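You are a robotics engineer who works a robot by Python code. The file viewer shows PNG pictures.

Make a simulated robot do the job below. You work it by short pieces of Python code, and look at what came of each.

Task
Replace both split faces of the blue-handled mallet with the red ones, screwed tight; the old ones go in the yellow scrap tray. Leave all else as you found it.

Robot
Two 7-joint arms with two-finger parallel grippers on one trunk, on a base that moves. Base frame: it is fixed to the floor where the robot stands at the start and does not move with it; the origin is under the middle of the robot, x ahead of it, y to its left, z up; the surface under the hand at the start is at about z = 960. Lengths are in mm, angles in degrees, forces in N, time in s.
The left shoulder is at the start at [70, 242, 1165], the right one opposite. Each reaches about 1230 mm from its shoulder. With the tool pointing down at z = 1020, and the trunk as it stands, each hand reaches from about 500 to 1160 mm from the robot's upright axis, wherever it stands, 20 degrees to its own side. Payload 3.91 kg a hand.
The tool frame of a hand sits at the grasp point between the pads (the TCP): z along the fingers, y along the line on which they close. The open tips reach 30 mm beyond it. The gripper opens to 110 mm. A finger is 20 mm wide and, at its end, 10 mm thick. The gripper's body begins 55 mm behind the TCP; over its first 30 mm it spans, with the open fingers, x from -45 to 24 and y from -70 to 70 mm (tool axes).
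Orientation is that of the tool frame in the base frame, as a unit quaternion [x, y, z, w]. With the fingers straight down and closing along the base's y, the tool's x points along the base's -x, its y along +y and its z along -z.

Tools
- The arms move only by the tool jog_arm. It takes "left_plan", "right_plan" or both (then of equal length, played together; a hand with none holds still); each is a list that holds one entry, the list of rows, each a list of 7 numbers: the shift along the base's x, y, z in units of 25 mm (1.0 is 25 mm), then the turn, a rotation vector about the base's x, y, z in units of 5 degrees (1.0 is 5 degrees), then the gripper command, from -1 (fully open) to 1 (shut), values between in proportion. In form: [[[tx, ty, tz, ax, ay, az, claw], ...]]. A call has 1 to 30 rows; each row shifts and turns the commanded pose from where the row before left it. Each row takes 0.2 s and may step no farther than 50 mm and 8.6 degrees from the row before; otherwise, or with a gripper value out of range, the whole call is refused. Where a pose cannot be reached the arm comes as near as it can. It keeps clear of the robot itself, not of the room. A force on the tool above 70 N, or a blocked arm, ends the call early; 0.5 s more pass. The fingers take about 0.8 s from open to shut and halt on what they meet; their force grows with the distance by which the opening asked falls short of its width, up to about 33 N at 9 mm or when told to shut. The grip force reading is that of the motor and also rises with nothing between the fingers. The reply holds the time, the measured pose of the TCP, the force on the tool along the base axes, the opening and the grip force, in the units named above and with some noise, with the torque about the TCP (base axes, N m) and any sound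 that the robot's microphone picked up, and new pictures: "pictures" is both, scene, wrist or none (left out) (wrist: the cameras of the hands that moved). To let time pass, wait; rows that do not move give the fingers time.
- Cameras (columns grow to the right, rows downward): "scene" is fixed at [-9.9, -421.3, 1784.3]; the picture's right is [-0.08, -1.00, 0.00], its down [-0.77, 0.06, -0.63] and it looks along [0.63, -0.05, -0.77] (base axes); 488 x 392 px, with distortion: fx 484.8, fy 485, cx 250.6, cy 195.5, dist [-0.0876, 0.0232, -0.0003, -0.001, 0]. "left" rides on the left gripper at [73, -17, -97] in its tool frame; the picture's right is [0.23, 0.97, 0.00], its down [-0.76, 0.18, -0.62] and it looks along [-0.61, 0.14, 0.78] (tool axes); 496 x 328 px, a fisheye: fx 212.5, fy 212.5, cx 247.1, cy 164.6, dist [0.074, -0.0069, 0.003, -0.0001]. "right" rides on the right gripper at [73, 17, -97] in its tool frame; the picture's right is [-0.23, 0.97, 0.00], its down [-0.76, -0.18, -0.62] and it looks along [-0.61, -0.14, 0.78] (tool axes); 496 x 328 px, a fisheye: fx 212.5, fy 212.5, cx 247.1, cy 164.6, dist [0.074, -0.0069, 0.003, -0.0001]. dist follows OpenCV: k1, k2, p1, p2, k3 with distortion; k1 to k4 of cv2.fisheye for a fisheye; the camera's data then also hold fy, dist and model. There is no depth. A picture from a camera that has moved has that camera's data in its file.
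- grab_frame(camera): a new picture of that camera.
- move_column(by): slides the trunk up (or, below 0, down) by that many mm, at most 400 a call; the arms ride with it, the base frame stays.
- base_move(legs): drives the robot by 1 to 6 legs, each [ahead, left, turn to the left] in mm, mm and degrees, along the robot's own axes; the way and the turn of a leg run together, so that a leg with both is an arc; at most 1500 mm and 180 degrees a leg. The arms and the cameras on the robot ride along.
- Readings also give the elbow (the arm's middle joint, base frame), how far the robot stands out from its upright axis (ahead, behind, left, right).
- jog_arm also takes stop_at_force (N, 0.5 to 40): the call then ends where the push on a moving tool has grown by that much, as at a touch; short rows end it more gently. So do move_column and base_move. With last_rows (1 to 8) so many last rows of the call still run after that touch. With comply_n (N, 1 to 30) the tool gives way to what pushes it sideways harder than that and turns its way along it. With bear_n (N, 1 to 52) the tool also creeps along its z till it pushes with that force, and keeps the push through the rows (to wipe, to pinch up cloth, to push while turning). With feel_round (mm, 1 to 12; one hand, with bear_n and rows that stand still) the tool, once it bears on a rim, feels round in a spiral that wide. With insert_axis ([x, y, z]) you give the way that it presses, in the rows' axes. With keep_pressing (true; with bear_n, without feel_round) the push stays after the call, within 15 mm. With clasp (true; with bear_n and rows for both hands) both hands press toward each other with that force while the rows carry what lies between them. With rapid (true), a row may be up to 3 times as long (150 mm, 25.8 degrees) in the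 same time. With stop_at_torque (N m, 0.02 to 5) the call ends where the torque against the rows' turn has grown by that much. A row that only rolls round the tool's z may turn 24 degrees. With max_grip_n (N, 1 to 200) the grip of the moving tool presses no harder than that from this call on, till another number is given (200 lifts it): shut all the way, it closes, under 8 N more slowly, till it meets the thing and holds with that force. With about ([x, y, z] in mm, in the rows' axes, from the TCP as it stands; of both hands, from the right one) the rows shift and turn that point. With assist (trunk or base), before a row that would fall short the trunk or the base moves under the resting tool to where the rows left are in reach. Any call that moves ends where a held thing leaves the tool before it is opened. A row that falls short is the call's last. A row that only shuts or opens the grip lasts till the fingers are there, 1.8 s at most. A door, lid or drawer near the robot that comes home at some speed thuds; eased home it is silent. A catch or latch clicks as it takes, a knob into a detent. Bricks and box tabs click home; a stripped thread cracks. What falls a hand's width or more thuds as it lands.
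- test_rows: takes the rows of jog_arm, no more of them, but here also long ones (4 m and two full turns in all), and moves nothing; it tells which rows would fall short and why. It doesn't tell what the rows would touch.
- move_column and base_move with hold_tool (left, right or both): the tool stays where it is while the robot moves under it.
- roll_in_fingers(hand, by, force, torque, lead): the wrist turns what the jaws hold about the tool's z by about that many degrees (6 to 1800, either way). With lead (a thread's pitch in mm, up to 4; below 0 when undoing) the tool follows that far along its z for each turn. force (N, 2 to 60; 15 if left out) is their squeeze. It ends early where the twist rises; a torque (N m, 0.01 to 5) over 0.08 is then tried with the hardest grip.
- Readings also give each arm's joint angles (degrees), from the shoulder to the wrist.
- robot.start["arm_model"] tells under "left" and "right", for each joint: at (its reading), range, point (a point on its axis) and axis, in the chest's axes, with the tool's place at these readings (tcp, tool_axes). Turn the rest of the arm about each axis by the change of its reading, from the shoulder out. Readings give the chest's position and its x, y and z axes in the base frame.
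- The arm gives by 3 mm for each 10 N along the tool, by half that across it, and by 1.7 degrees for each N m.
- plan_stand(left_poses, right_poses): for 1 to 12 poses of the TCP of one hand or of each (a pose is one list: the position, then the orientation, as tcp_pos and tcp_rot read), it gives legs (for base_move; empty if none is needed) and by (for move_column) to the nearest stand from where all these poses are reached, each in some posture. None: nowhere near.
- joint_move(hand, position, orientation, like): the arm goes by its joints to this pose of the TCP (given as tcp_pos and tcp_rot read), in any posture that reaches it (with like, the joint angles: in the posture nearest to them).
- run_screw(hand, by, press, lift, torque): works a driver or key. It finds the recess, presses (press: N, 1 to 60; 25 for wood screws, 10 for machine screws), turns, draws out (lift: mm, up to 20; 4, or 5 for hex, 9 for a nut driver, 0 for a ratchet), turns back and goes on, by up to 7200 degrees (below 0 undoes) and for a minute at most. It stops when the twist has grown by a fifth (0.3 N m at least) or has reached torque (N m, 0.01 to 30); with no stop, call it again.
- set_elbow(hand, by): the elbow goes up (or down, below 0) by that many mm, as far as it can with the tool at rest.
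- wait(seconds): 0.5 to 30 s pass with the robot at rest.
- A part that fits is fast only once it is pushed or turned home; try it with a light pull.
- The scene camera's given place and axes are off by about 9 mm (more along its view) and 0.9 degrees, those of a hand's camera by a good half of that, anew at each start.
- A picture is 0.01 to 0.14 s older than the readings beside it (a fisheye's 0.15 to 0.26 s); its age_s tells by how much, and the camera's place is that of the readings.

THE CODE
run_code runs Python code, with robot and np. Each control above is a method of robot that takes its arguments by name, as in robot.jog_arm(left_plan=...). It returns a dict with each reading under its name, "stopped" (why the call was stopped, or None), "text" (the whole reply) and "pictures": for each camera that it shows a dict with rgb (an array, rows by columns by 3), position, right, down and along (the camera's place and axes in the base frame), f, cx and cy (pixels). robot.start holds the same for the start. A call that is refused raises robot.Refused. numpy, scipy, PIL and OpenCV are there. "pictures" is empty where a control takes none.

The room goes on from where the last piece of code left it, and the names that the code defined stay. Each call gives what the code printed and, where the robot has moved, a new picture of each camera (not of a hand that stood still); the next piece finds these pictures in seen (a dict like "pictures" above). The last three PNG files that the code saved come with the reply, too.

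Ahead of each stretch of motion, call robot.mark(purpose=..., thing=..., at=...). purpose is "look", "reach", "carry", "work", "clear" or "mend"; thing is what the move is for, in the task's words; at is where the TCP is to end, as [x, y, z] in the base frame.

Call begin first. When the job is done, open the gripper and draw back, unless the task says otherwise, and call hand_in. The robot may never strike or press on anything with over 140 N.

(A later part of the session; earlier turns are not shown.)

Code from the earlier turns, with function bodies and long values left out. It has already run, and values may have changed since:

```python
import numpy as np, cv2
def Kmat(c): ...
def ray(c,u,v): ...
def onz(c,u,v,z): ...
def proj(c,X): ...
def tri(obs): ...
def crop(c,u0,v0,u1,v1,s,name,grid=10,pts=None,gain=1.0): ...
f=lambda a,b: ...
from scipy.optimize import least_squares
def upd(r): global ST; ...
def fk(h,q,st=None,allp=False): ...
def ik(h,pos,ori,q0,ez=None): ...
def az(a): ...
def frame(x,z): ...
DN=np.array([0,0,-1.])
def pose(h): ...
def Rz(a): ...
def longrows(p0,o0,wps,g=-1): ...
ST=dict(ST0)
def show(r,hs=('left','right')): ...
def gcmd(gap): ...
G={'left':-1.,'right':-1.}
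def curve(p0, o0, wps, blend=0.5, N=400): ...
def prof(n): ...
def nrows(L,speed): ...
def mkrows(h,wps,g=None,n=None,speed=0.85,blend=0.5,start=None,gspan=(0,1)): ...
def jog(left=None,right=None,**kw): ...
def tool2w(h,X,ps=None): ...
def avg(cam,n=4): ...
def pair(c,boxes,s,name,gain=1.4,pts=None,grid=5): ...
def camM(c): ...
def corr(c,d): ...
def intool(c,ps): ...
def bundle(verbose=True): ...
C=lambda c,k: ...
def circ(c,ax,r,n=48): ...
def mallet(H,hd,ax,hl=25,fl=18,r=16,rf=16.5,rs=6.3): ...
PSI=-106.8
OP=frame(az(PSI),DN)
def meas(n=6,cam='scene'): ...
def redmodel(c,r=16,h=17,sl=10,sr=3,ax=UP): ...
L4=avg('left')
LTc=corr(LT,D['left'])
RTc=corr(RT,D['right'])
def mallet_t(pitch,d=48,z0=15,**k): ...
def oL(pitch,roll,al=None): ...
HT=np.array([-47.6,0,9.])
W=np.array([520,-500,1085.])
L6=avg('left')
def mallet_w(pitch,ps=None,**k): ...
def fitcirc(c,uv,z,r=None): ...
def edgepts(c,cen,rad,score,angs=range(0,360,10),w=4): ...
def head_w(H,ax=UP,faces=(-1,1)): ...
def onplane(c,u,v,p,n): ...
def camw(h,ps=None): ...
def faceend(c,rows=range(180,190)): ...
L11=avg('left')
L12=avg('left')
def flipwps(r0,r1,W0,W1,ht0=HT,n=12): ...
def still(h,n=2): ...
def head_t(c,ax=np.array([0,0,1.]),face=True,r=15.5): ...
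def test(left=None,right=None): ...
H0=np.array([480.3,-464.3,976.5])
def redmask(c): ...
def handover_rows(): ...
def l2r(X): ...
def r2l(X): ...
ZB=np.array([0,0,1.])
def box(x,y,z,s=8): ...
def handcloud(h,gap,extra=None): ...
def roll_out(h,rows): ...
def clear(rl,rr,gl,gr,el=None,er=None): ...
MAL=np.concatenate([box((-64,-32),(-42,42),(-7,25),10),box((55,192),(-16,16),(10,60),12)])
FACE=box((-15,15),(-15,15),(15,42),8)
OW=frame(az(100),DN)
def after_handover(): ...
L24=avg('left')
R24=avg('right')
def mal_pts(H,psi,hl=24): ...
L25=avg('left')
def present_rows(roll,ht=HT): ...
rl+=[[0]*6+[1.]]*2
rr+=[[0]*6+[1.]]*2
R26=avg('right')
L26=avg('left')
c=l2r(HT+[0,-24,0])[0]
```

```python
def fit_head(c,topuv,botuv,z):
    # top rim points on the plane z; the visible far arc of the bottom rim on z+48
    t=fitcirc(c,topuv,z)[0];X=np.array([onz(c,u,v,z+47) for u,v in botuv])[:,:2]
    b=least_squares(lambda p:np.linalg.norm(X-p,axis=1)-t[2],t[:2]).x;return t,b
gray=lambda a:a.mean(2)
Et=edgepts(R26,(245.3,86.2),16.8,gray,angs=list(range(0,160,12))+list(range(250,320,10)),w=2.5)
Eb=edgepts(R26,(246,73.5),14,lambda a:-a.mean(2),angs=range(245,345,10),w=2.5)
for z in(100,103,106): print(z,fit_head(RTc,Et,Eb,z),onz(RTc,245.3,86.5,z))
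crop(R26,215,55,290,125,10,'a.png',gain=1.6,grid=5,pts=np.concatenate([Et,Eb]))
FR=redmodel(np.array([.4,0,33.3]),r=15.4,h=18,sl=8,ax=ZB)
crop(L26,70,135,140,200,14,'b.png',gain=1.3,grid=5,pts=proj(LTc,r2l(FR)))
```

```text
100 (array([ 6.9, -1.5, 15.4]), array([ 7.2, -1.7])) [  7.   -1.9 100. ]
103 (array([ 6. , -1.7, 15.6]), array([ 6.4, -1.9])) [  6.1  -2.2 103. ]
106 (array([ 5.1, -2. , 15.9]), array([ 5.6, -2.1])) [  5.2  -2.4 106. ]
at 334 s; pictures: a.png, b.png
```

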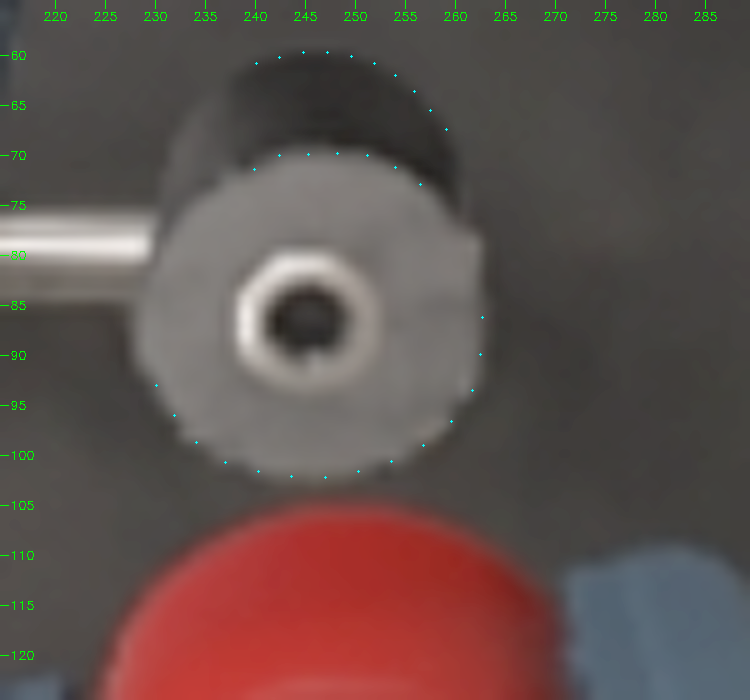

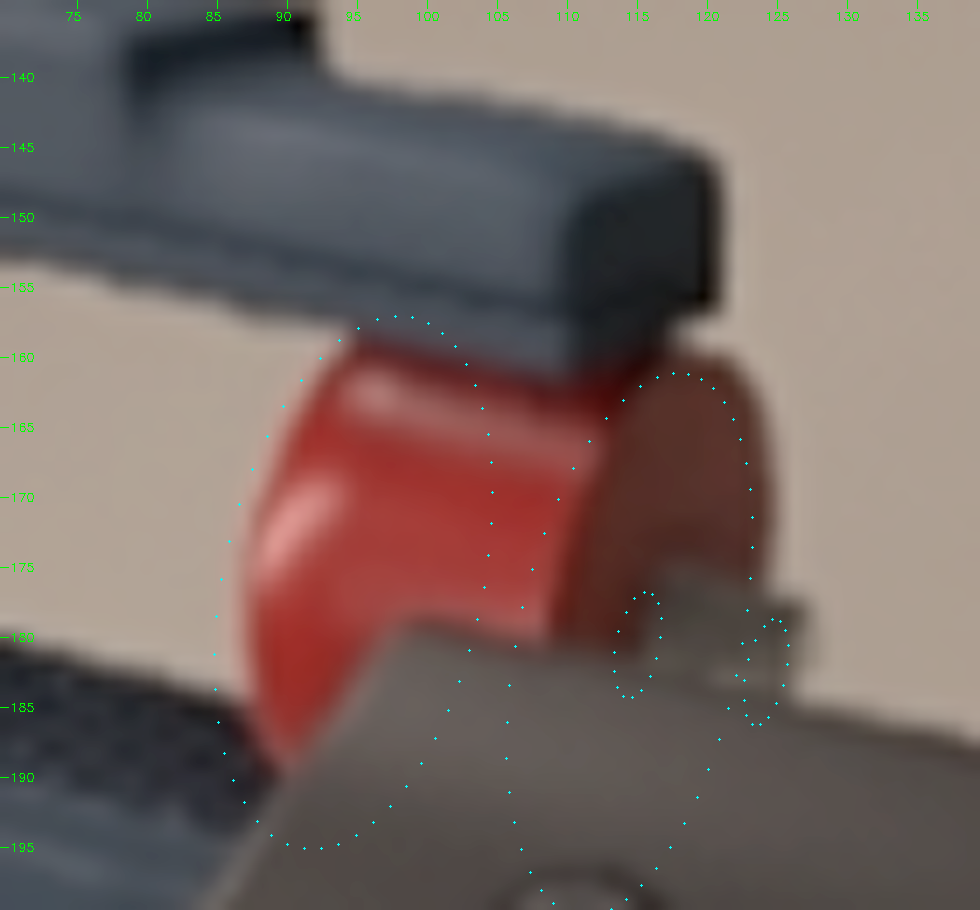

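```python
p0,o0=pose('right');tg=p0+o0@np.array([6.1,-1.9,55])
rr=mkrows('right',[(p0+o0@np.array([6.1,-1.9,35]),o0),(tg,o0)],speed=.4);rr+=[[0]*6+[1.]]*2
r=jog(right=rr,pictures='none')
R27=avg('right');L27=avg('left')
crop(R27,205,65,300,175,9,'a.png',gain=1.6,grid=5,pts=proj(RTc,head_t([.5,0,46],face=False)))
pair(L27,[(L12,140,140,220,210),(L27,140,140,220,210)],9,'b.png',grid=5,gain=1.5)
```

```text
t 335.4 stopped None
left [ 477.4 -477.1 1085.1] x [-0.957, 0.29, 0.005] z [-0.29, -0.957, -0.004] F [0.7, -0.5, -4.1] M [0.05, -0.35, 0.01] gap 9.8 gf 32.6 q [64.8, 26.3, -79.1, 116.1, -136.1, 9.8, -65.2] el [665.1, 186.8, 1028.5]
right [ 517.4 -496.1 1152.8] x [-0.176, 0.984, 0.0] z [0.0, 0.0, -1.0] F [-0.3, -0.1, -0.3] M [0.01, 0.0, 0.01] gap 29.3 gf 33.3 q [95.3, 53.7, -83.0, 117.1, -82.5, 98.4, -60.8] el [100.8, -770.0, 1271.3]
  | left_mean force: [-0.24, 0.23, -4.34]
  | right_mean force: [-0.21, -0.16, -0.15]
  | right joints allow a turn about the tool's z of: [230.0, -110.0]
at 335 s; pictures: scene, right, a.png, b.png
```

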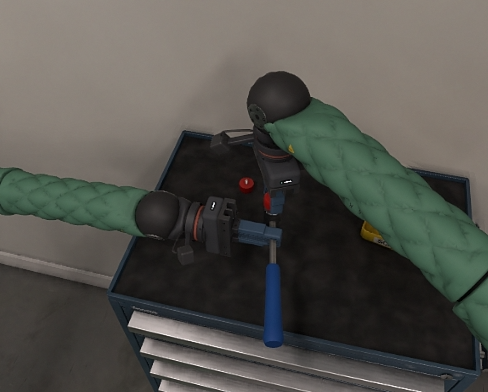

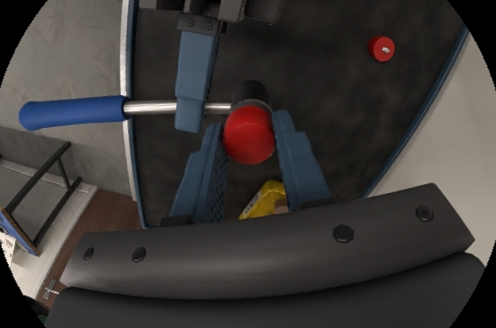

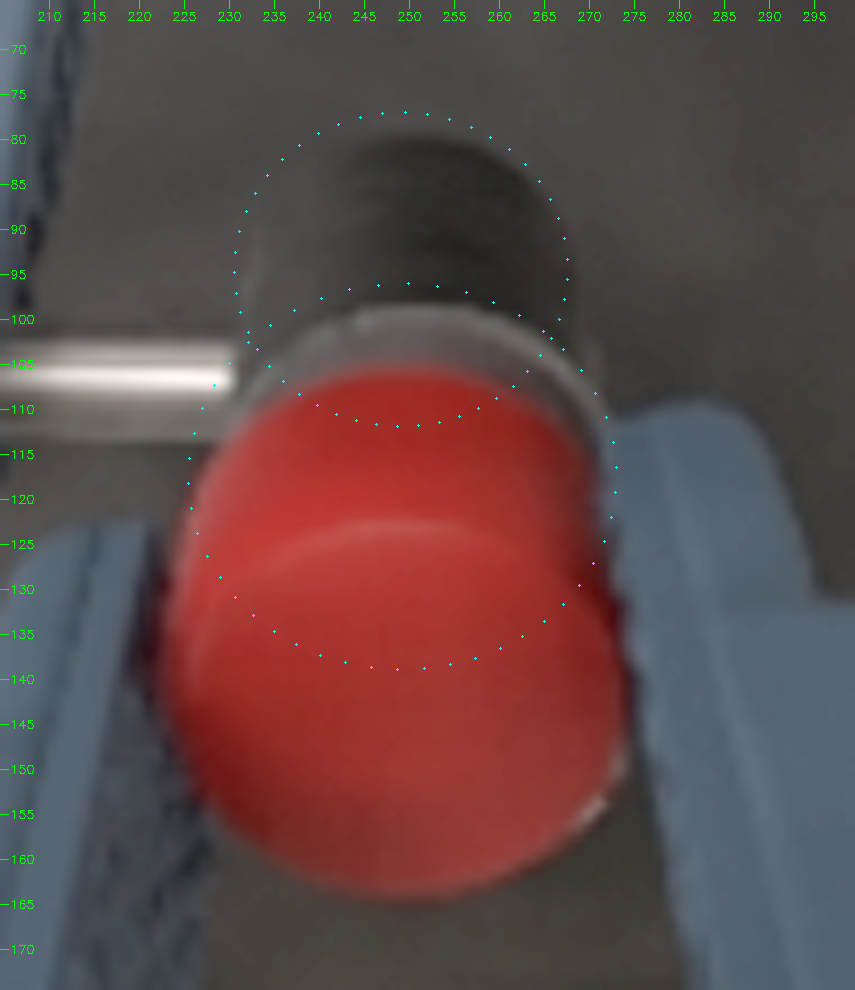

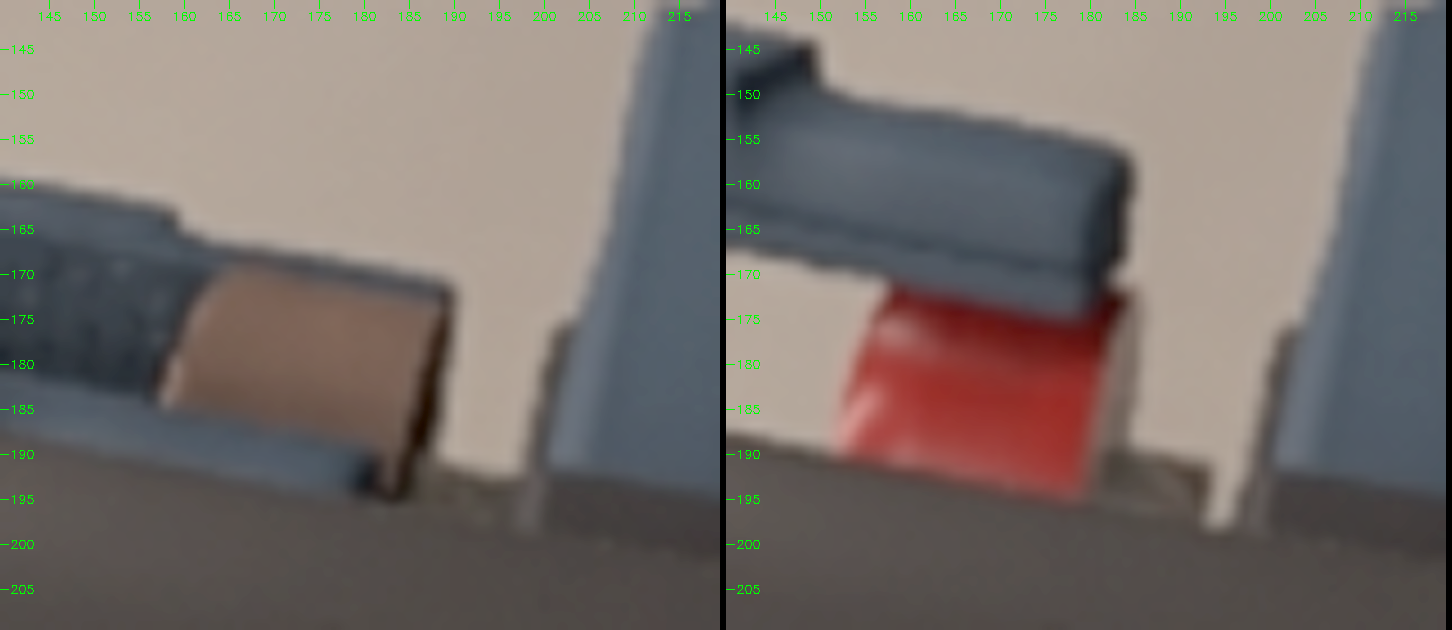

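```python
robot.mark(purpose='work',thing='first red face',at=[518,-496,1142])
p0,o0=pose('right');d=o0@np.array([-.5,.9,1])/25
r=jog(right=[[*d,0,0,0,1]]+[[0,0,-.08,0,0,0,1]]*6,stop_at_force=3,pictures='none')
r=show(robot.wait(seconds=.5))
R28=avg('right');L28=avg('left')
crop(R28,205,65,300,175,8,'a.png',gain=1.6,grid=5,pts=proj(RTc,head_t([.5,0,38],face=False)))
pair(L27,[(L11,140,140,220,210),(L28,140,140,220,210)],9,'b.png',grid=5,gain=1.5)
```

```text
t 337.3 stopped stopped in row 7 (right hand): the force on the tool changed by as much as was asked; the commanded pose now lies on the row's line, as far along as the tool got
left [ 477.7 -477.3 1084.6] x [-0.958, 0.288, 0.003] z [-0.288, -0.958, -0.002] F [-1.0, 1.7, -4.6] M [0.03, -0.4, 0.03] gap 9.8 gf 33.0 q [64.8, 26.3, -79.1, 116.0, -136.1, 9.7, -65.3] el [665.1, 186.8, 1028.5]
right [ 518.5 -496.7 1145.8] x [-0.176, 0.984, 0.0] z [0.0, 0.0, -1.0] F [1.0, -0.7, -0.2] M [-0.02, -0.03, 0.0] gap 29.3 gf 32.8 q [94.7, 53.7, -83.2, 117.1, -83.1, 98.0, -61.0] el [99.5, -772.7, 1263.3]
  | right joints allow a turn about the tool's z of: [230.0, -110.0]
  | stopped in row 7 (right hand): the force on the tool changed by as much as was asked; the commanded pose now lies on the row's line, as far along as the tool got
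t 337.8 stopped None
left [ 478.  -477.3 1084.4] x [-0.958, 0.288, 0.003] z [-0.288, -0.958, -0.002] F [-2.6, 0.8, -3.1] M [-0.01, -0.45, 0.0] gap 9.8 gf 33.6 q [64.8, 26.3, -79.1, 116.0, -136.2, 9.7, -65.3] el [665.1, 186.8, 1028.5]
right [ 518.7 -496.5 1145.7] x [-0.176, 0.984, 0.0] z [0.0, 0.0, -1.0] F [1.8, -0.6, -0.5] M [-0.04, -0.06, 0.01] gap 29.3 gf 32.5 q [94.7, 53.7, -83.2, 117.1, -83.2, 98.0, -61.0] el [99.5, -772.7, 1263.3]
  | left_mean force: [-1.69, 0.8, -4.45]
  | right_mean force: [1.58, -1.08, 0.19]
at 338 s; pictures: scene, right, a.png, b.png
```

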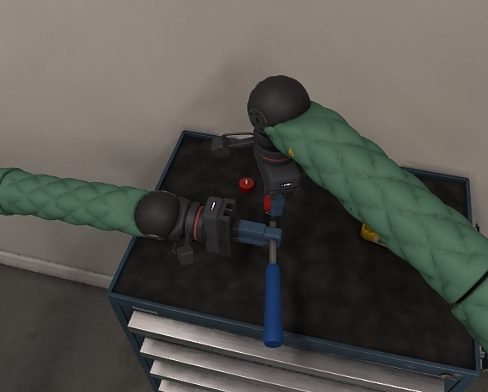

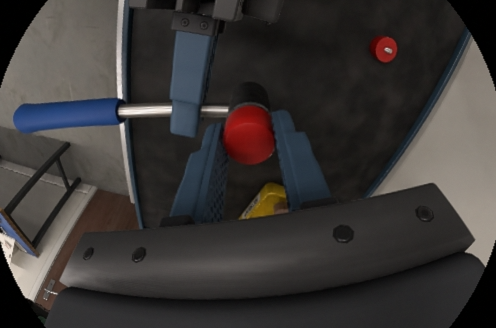

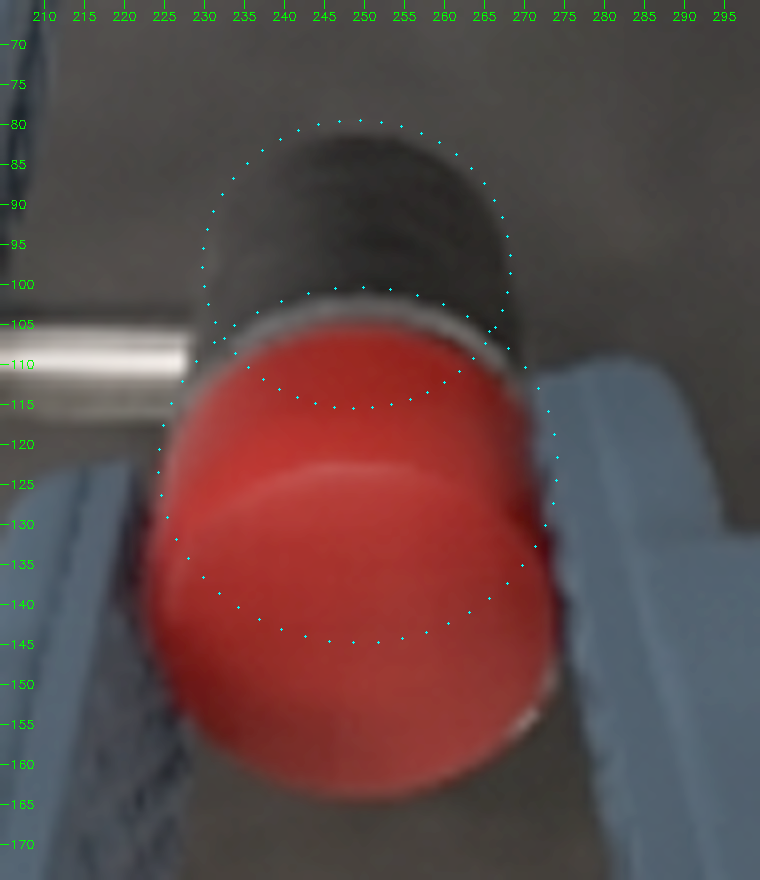

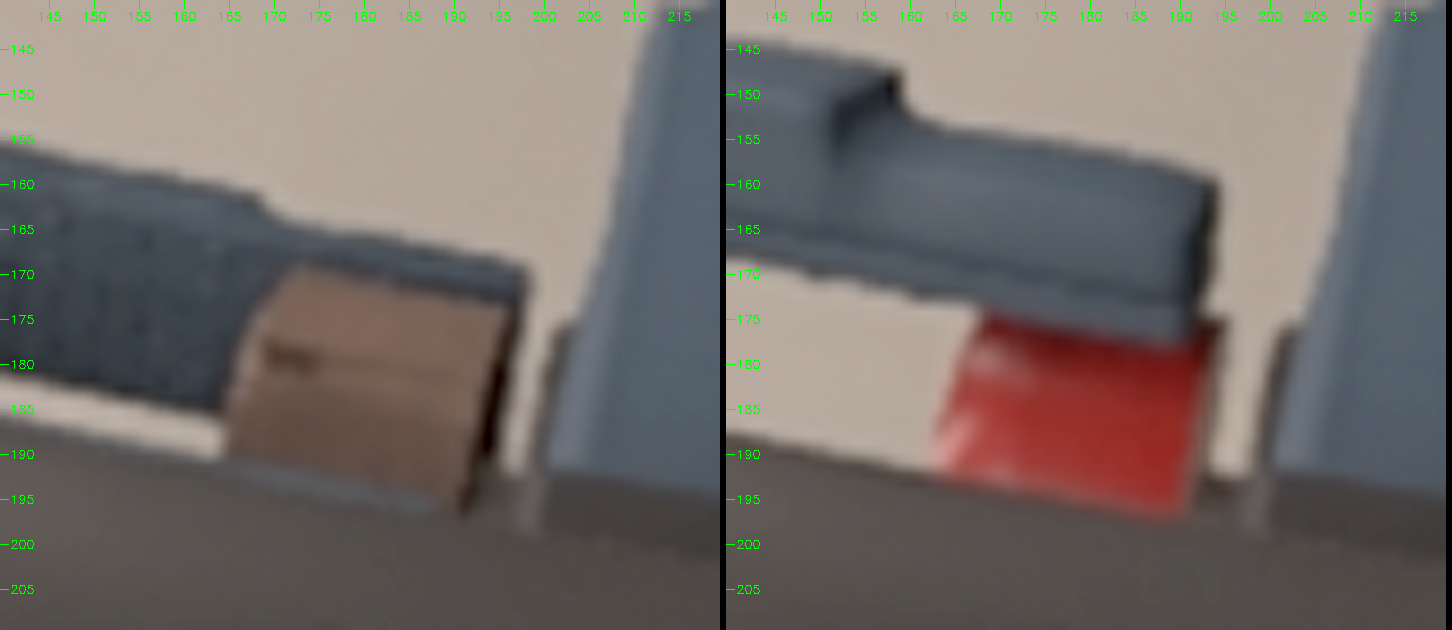

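```python
rr=[[.016,-.01,0,0,0,0,1]]+[[0,0,0,0,0,-a,1] for a in [1,2]+[3]*12+[2,1]]
r=jog(right=rr,bear_n=4,stop_at_torque=.25,pictures='none')
R29=avg('right');L29=avg('left')
pair(L27,[(L28,140,140,220,210),(L29,140,140,220,210)],9,'b.png',grid=5,gain=1.5)
```

```text
t 341.6 stopped None
left [ 477.3 -478.2 1084.2] x [-0.957, 0.291, 0.009] z [-0.291, -0.957, -0.006] F [-1.0, -0.8, -8.3] M [0.19, -0.22, -0.12] gap 9.8 gf 33.1 q [65.3, 26.3, -79.6, 115.9, -135.6, 9.5, -65.1] el [669.7, 184.5, 1030.3]
right [ 519.1 -496.6 1144.2] x [-0.344, -0.939, 0.003] z [-0.0, -0.003, -1.0] F [0.6, 0.5, 4.0] M [-0.05, -0.03, 0.04] gap 29.3 gf 32.7 q [94.9, 53.7, -83.6, 117.2, -83.3, 97.8, 149.2] el [101.3, -772.9, 1266.9]
  | right joints allow a turn about the tool's z of: [20.0, -320.0]
at 342 s; pictures: scene, right, b.png
```

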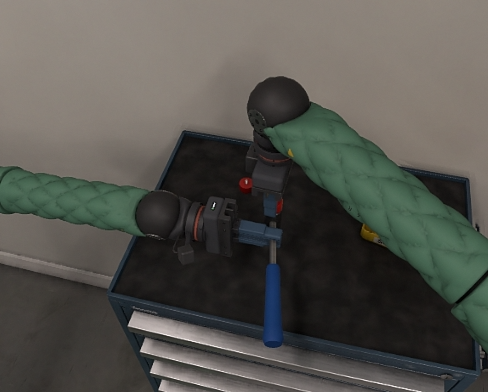

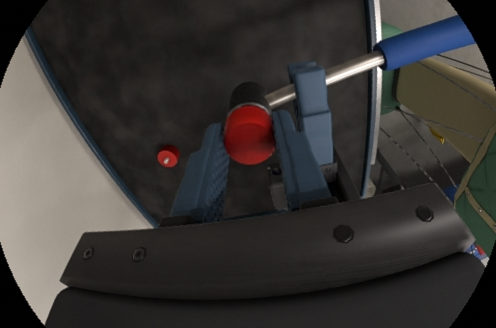

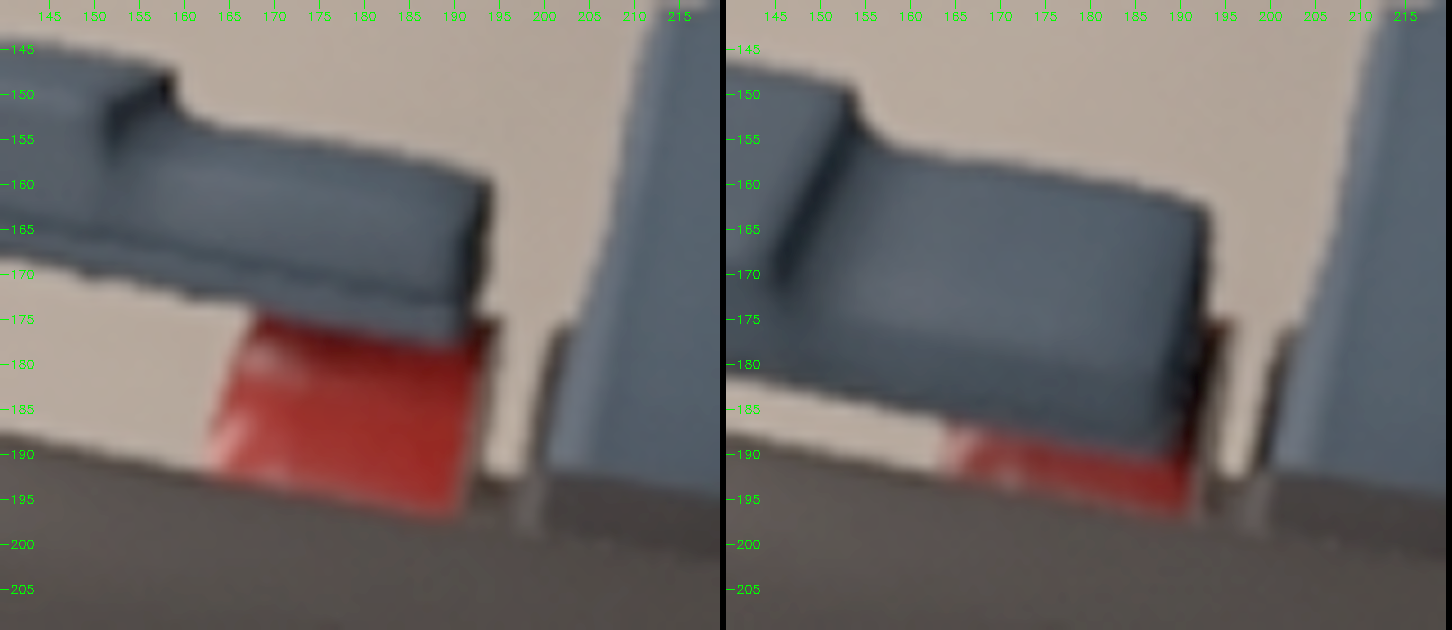

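```python
r=jog(right=[[0,0,.04,0,0,0,1]]*4+[[0]*6+[1]]*2,stop_at_force=7,pictures='none')
L30=avg('left')
pair(L27,[(L29,140,140,220,210),(L30,140,140,220,210)],9,'b.png',grid=5,gain=1.5)
```

```text
t 343.0 stopped None
left [ 478.  -478.5 1085.1] x [-0.957, 0.291, 0.006] z [-0.291, -0.957, -0.003] F [0.1, -0.2, -0.6] M [0.05, -0.43, 0.0] gap 9.8 gf 32.9 q [65.1, 26.4, -79.3, 116.0, -135.9, 9.6, -65.2] el [669.0, 186.9, 1029.6]
right [ 519.  -496.9 1144.9] x [-0.341, -0.94, 0.002] z [0.002, -0.003, -1.0] F [0.1, 0.2, -4.4] M [-0.04, -0.09, -0.02] gap 29.3 gf 32.3 q [95.0, 53.7, -83.5, 117.2, -83.3, 97.8, 149.2] el [105.1, -775.4, 1270.6]
  | left_mean force: [0.42, -0.49, -0.92]
  | right_mean force: [-0.46, 0.71, -4.07]
  | right joints allow a turn about the tool's z of: [20.0, -320.0]
at 343 s; pictures: scene, b.png
```

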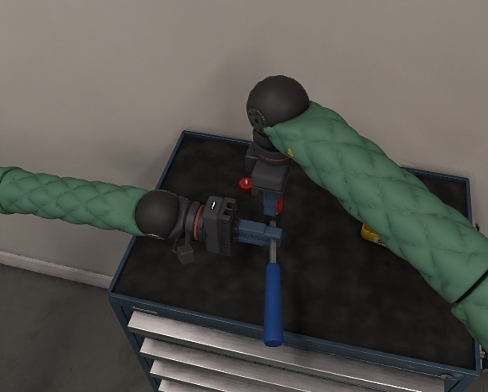

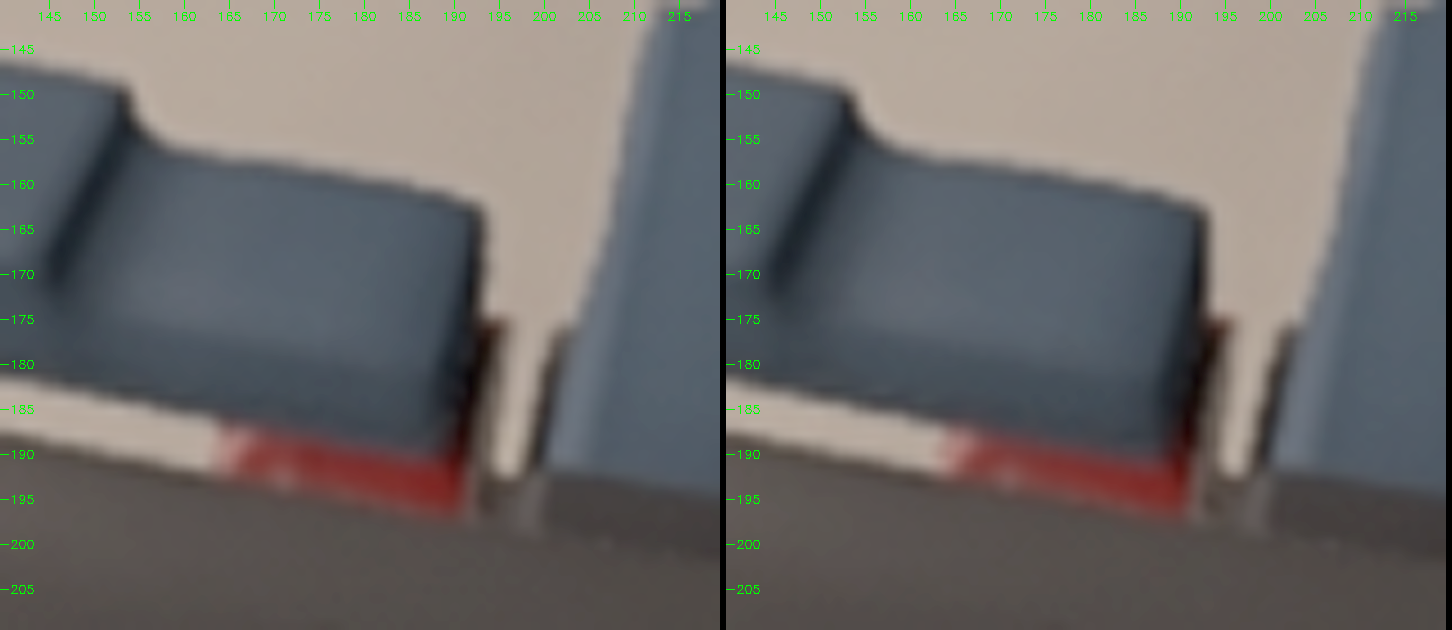

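```python
def brief(r):
    upd(r);print('  t',r['t'],'z',r['right_tcp_pos'],'F',r['right_contact_force'],'Mz',r['right_moment'][2],'gap',r['right_finger_gap'],'j7',r['right_joint angles'][6],'| L',r['left_tcp_pos'],r['left_moment'],r['stopped'],[l for l in r['text'].split('\n') if 'sound' in l or 'hear' in l]);return r
def steps(total,top=22.):
    n=int(np.ceil(total/top))+1;w=np.ones(n);w[0]=w[-1]=.5;return w/w.sum()*total
def stroke(deg=None,stop=.15,dz=0):
    go=gcmd(42);j=ST['right_joint angles'][6];back=j+150 if deg is None else deg
    s=steps(back)
    rows=[[0]*6+[go]]+[[0,0,float(dz/25/len(s)),0,0,float(a/5),go] for a in s]+[[0]*6+[go],[0]*6+[1.]]
    r=brief(robot.jog_arm(right_plan=[rows]));G['right']=1.
    if r['stopped'] or r['right_finger_gap']>30.5: return r,True
    rows=[[0,0,float(-a/360/25),0,0,float(-a/5),1.] for a in steps(300 if deg is None else deg)]
    r=brief(robot.jog_arm(right_plan=[rows],stop_at_torque=stop))
    return r,bool(r['stopped'])
for i in range(2):
    r,done=stroke()
    if done: break
L31=avg('left');R31=avg('right')
pair(L27,[(L30,140,140,220,210),(L31,140,140,220,210)],9,'b.png',grid=5,gain=1.5)
```

```text
t 347.7 z [519.0, -497.7, 1147.2] F [-0.1, -0.4, 1.9] Mz -0.04 gap 29.3 j7 -149.7 | L [477.2, -478.0, 1084.0] [0.04, -0.3, -0.01] None []
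  t 351.2 z [518.3, -497.3, 1146.3] F [0.2, 1.3, 2.9] Mz 0.02 gap 29.3 j7 150.1 | L [476.7, -478.3, 1084.2] [0.14, -0.11, -0.09] None []
  t 356.0 z [519.5, -496.0, 1144.1] F [1.0, 0.1, 1.9] Mz -0.02 gap 29.2 j7 -149.7 | L [476.9, -477.9, 1084.2] [0.03, -0.29, 0.0] None []
  t 359.4 z [518.0, -495.9, 1144.3] F [-1.3, 1.4, 2.6] Mz 0.02 gap 29.2 j7 150.1 | L [477.0, -478.2, 1084.2] [-0.01, -0.43, -0.07] None []
at 359 s; pictures: scene, b.png
```

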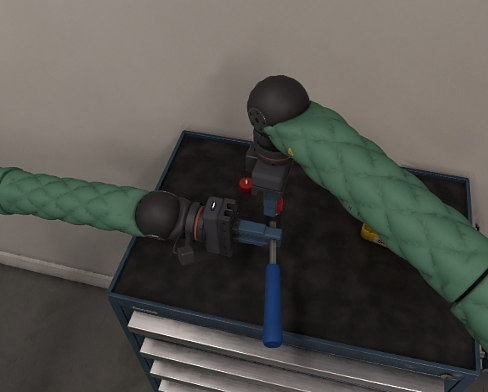

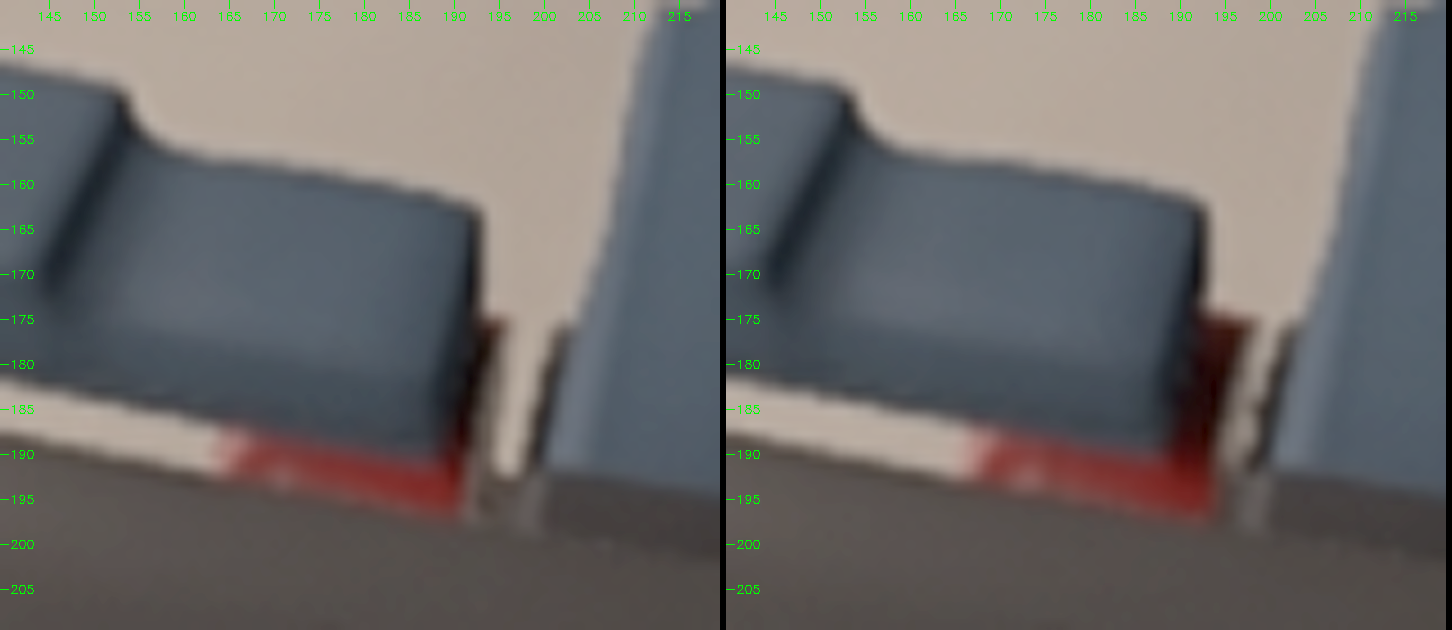

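```python
for i in range(3):
    r,done=stroke(dz=-.8 if i==0 else 0)
    if done: break
L32=avg('left');R32=avg('right')
pair(L27,[(L31,140,140,220,210),(L32,140,140,220,210)],9,'b.png',grid=5,gain=1.5)
```

```text
t 364.3 z [520.4, -496.1, 1142.3] F [-1.2, -0.5, 0.8] Mz 0.04 gap 29.3 j7 -150.1 | L [477.5, -477.7, 1084.2] [0.09, -0.25, 0.0] None []
  t 367.8 z [519.2, -496.3, 1141.0] F [0.2, -0.3, 1.6] Mz -0.02 gap 29.3 j7 149.8 | L [476.9, -477.5, 1084.4] [0.13, -0.19, 0.0] None []
  t 372.8 z [519.1, -497.4, 1141.2] F [-1.3, -0.2, 0.8] Mz -0.03 gap 29.4 j7 -150.0 | L [477.0, -478.0, 1084.5] [0.08, -0.25, 0.01] None []
  t 376.3 z [518.6, -496.8, 1139.0] F [-1.1, 0.2, 2.8] Mz 0.02 gap 29.4 j7 150.1 | L [477.2, -478.2, 1084.4] [0.16, -0.19, 0.02] None []
  t 381.1 z [519.3, -496.6, 1139.4] F [0.1, 0.9, 0.0] Mz -0.01 gap 29.5 j7 -149.9 | L [477.7, -479.0, 1085.7] [0.06, -0.38, -0.01] None []
  t 382.1 z [519.3, -496.2, 1139.2] F [1.7, -0.8, 0.4] Mz -0.21 gap 29.5 j7 -135.6 | L [477.7, -478.7, 1085.3] [0.03, -0.32, 0.15] stopped in row 3 (right hand): the torque grew by the amount asked; the commanded pose is now the measured one []
at 382 s; pictures: scene, right, b.png
```

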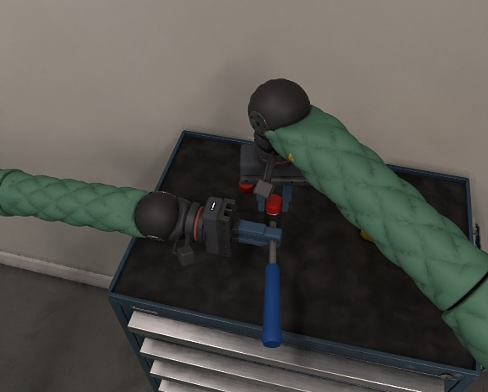

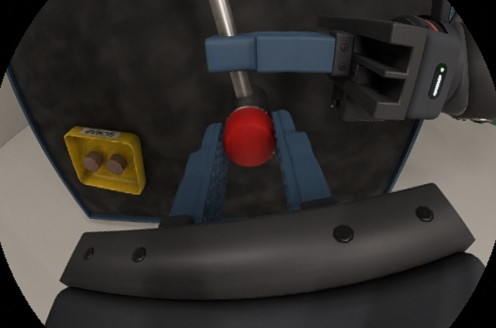

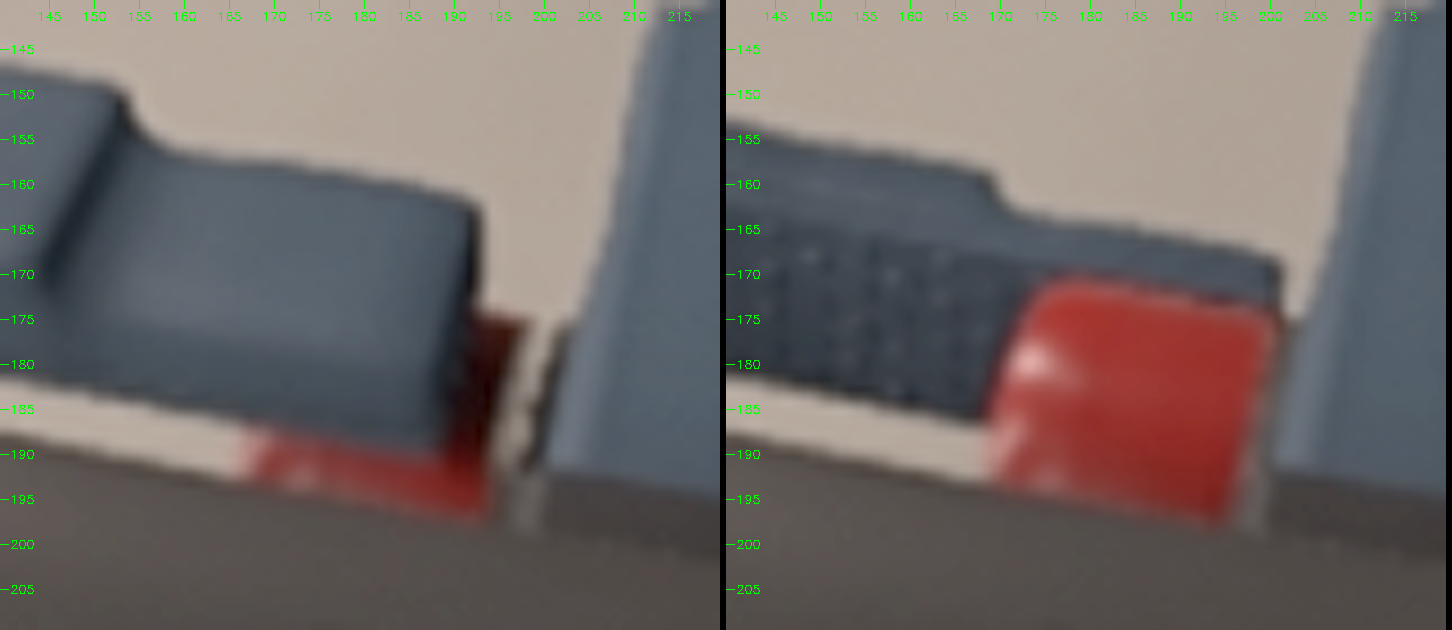

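```python
def tighten(goal=.45,maxn=8):
    for i in range(maxn):
        m=ST['right_moment'][2];a=16 if m<.28 else 8
        r=brief(robot.jog_arm(right_plan=[[[0,0,0,0,0,-a/2/5,1.]]*2]))
        if r['right_moment'][2]>goal or r['stopped']: break
    return r
r=tighten(.42,5)
L33=avg('left');R33=avg('right')
pair(L27,[(L32,130,0,320,230),(L33,130,0,320,230)],4,'b.png',grid=10,gain=1.3)
```

```text
t 382.8 z [518.8, -496.3, 1139.1] F [0.5, -0.1, 0.3] Mz 0.26 gap 29.5 j7 -120.3 | L [476.7, -477.4, 1085.2] [0.08, -0.33, -0.29] None []
  t 383.5 z [520.0, -499.0, 1140.0] F [-0.7, -8.9, -0.5] Mz 0.56 gap 29.6 j7 -105.0 | L [477.0, -473.7, 1085.1] [-0.02, -0.36, -0.14] None []
at 383 s; pictures: scene, right, left, b.png
```

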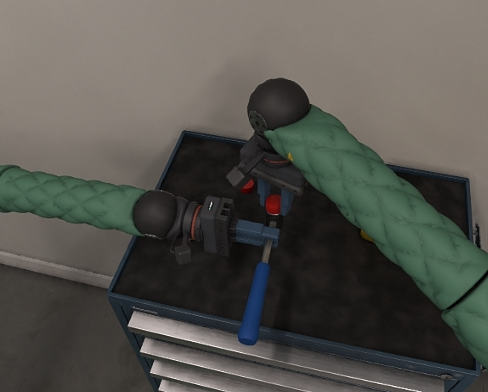

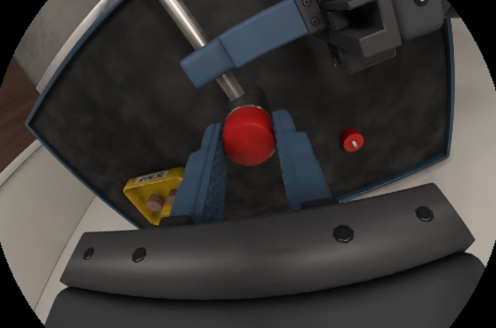

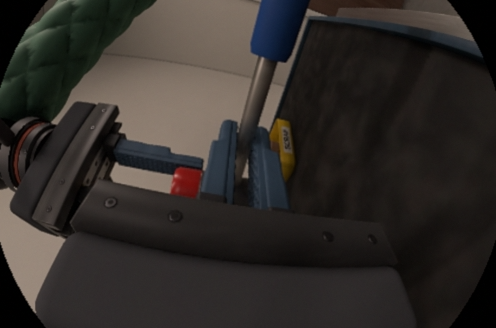

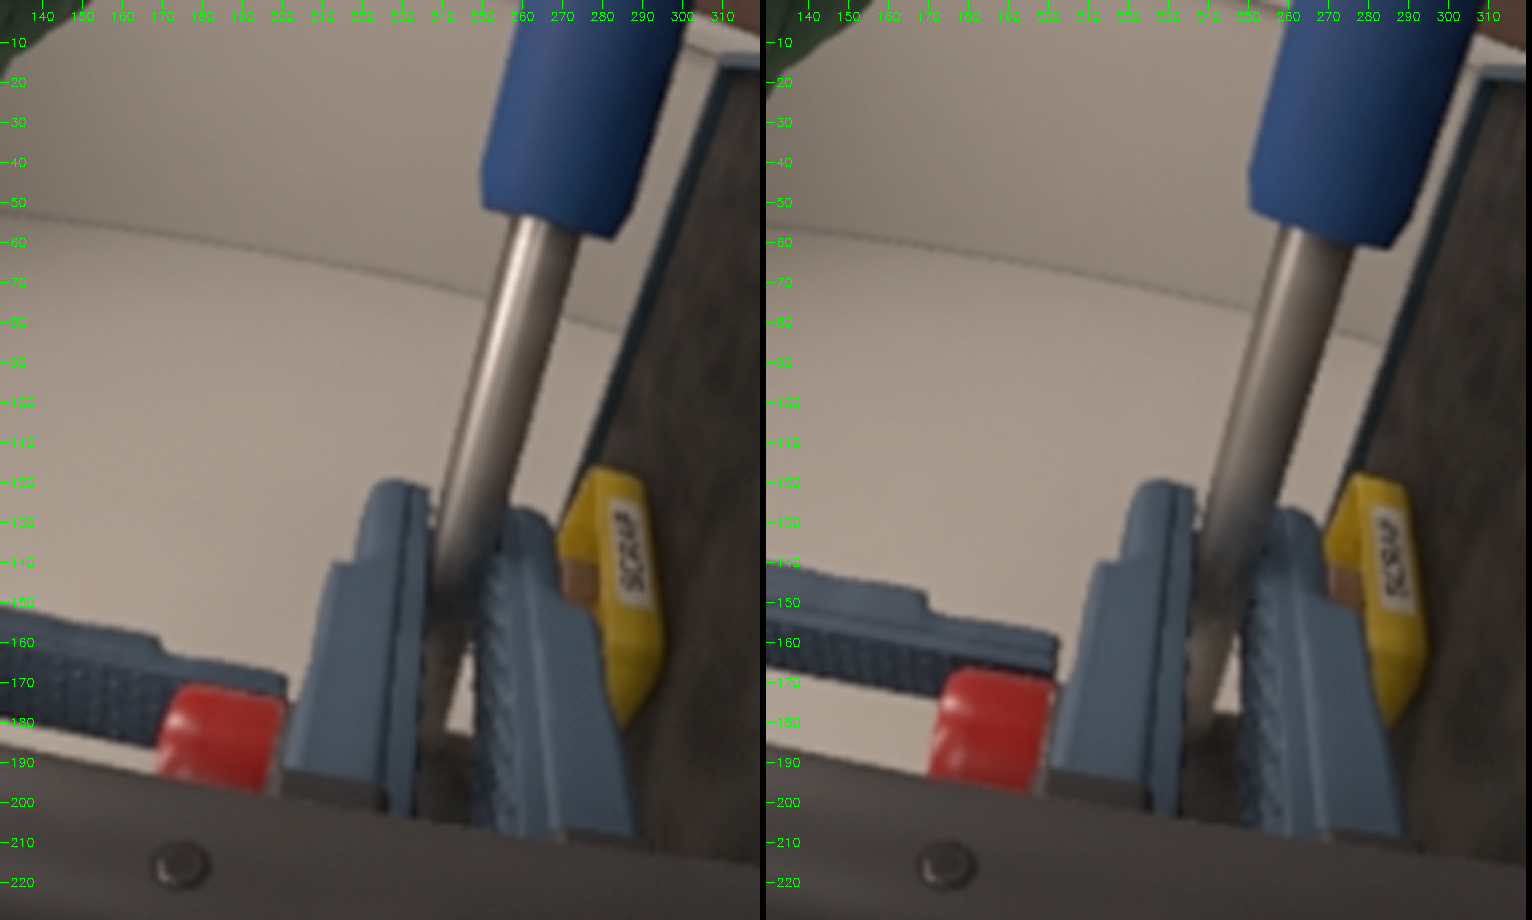

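```python
RW=camw('right');pl,ol=pose('left')
crop(R33,140,0,320,175,6,'a.png',gain=1.3,grid=10)
zs=pl[2]
for n,(u,v) in dict(shaft_near=(233,88),shaft_far=(178,10),tip1=(180,62),tip2=(193,85)).items():
    print(n,ol.T@(onz(RW,u,v,zs+(14 if 'tip' in n else 0))-pl))
print('head',ol.T@(tool2w('right',[0,0,56])[0]-pl))
```

```text
shaft_near [-26.3  -0.   11.6]
shaft_far [35.5 -0.  11.4]
tip1 [  8.2 -14.   25.6]
tip2 [ -7.8 -14.   27.9]
head [-48.6   1.1  12.3]
at 383 s; pictures: a.png
```

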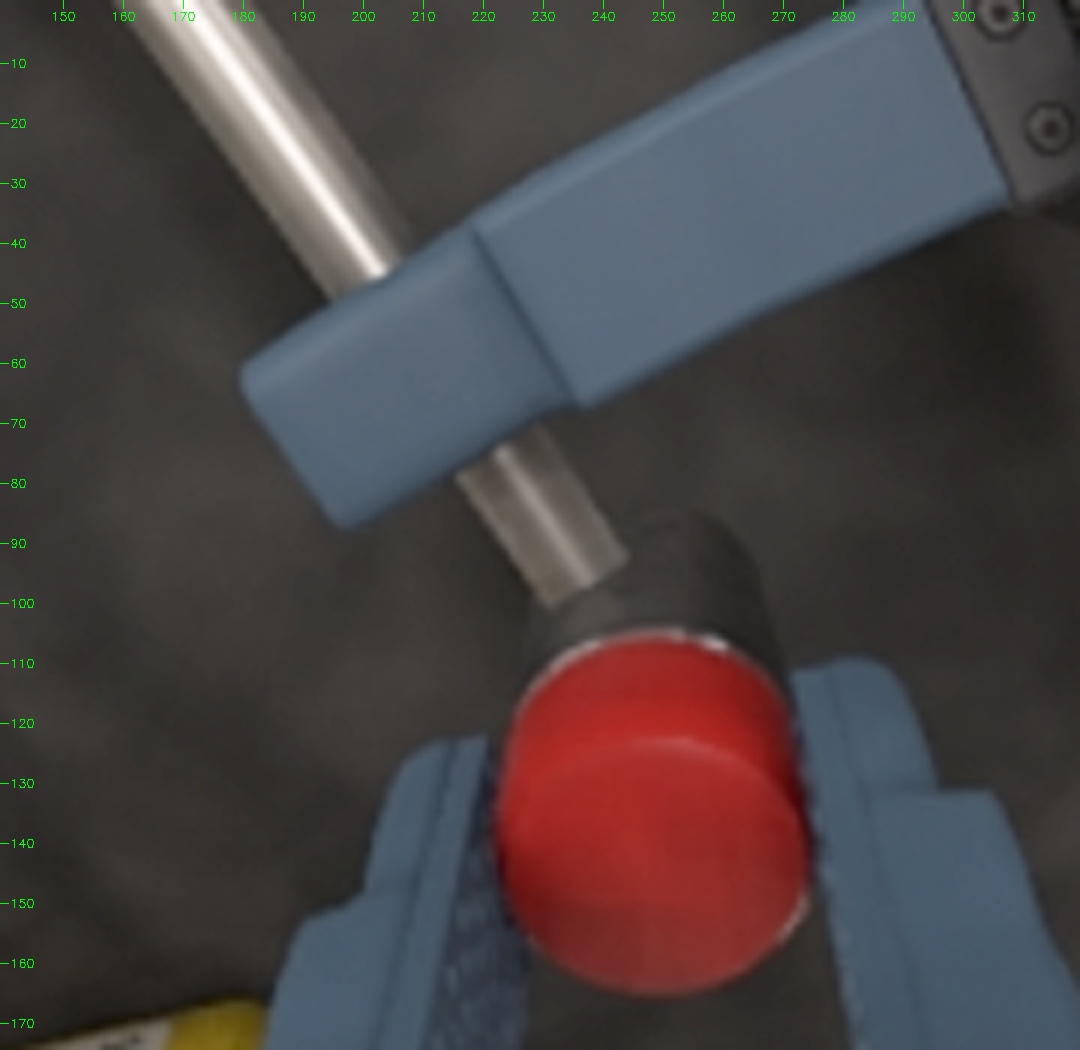

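```python
def down_rows(roll,sag=8,ht=np.array([-47.,0,7.5]),up=12):
    os_=oL(sag,0);ps=H0-os_@ht+[0,0,up];p0,o0=pose('left');wl=[]
    for s in np.linspace(0,1,9)[1:]:
        p=p0+(ps-p0)*s;p[2]=p0[2]+(ps[2]-p0[2])*s**2.2
        wl.append((p,oL(90+(sag-90)*s,roll*(1-s))))
    G['left']=1.
    return mkrows('left',wl,blend=0,speed=.85),ps
robot.mark(purpose='clear',thing='first red face',at=[555,-735,1205])
r=jog(right=[[0]*6+[gcmd(52)]]*2,pictures='none')
p0,o0=pose('right')
rr=mkrows('right',[(p0+[0,0,55],o0),([555,-735,1205],frame(az(60),DN))],speed=.9)
rl,ps=down_rows(90,sag=6,ht=np.array([-47.,0,9]));rl=[[0]*6+[1.]]*6+rl+[[0]*6+[1.]]
rr+=[[0]*6+[rr[-1][6]]]*(len(rl)-len(rr))
print(ps,len(rl),clear(rl,rr,10,52,MAL,None))
robot.mark(purpose='carry',thing='blue-handled mallet',at=[466,-509,992])
if test(rl,rr) and min(clear(rl,rr,10,52,MAL,None)[4:])>20: r=jog(rl,rr,pictures='both')
```

```text
t 385.5 stopped None
left [ 477.4 -478.3 1085. ] x [-0.958, 0.286, -0.0] z [-0.286, -0.958, 0.001] F [-0.1, 0.0, -4.9] M [0.03, -0.35, 0.02] gap 9.8 gf 32.6 q [65.0, 26.4, -79.3, 116.1, -137.6, 9.5, -63.7] el [666.6, 187.0, 1028.8]
right [ 519.4 -501.3 1139.5] x [-0.814, 0.581, -0.007] z [-0.003, -0.016, -1.0] F [-0.9, 0.3, -0.2] M [0.02, -0.03, 0.0] gap 52.5 gf 0.1 q [88.3, 53.1, -75.9, 117.0, -86.3, 102.5, -105.4] el [108.7, -770.4, 1233.5]
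  | left_mean force: [0.05, 0.53, -4.57]
  | right_mean force: [0.13, -1.04, -0.39]
  | right joints allow a turn about the tool's z of: [280.0, -60.0]
[ 467.1 -508.1 1002.4] 27 [4, 14, 31, 38, 39, 48, 64, 83, 103, 125, 141, 157, 174, 189, 194, 192, 189, 183, 173, 160, 148, 139, 135, 128, 122, 120, 120]
test: every row is in reach
t 391.4 stopped None
left [ 467.1 -507.8 1002. ] x [-0.284, -0.953, 0.107] z [-0.04, -0.1, -0.994] F [0.4, 0.5, -5.0] M [0.3, -0.11, 0.03] gap 9.8 gf 33.2 q [91.5, 5.8, -95.2, 98.8, -90.5, 78.4, 11.4] el [666.7, -23.3, 1244.4]
right [ 553.7 -731.8 1202.4] x [0.52, 0.854, 0.014] z [0.021, 0.003, -1.0] F [0.3, 0.0, 1.0] M [-0.01, 0.01, 0.01] gap 52.5 gf 0.0 q [92.6, 57.8, -75.2, 94.1, -88.1, 105.3, -47.2] el [62.7, -782.8, 1260.5]
  | left joints allow a turn about the tool's z of: [180.0, -160.0]
  | right joints allow a turn about the tool's z of: [220.0, -120.0]
at 391 s; pictures: scene, right, left
```

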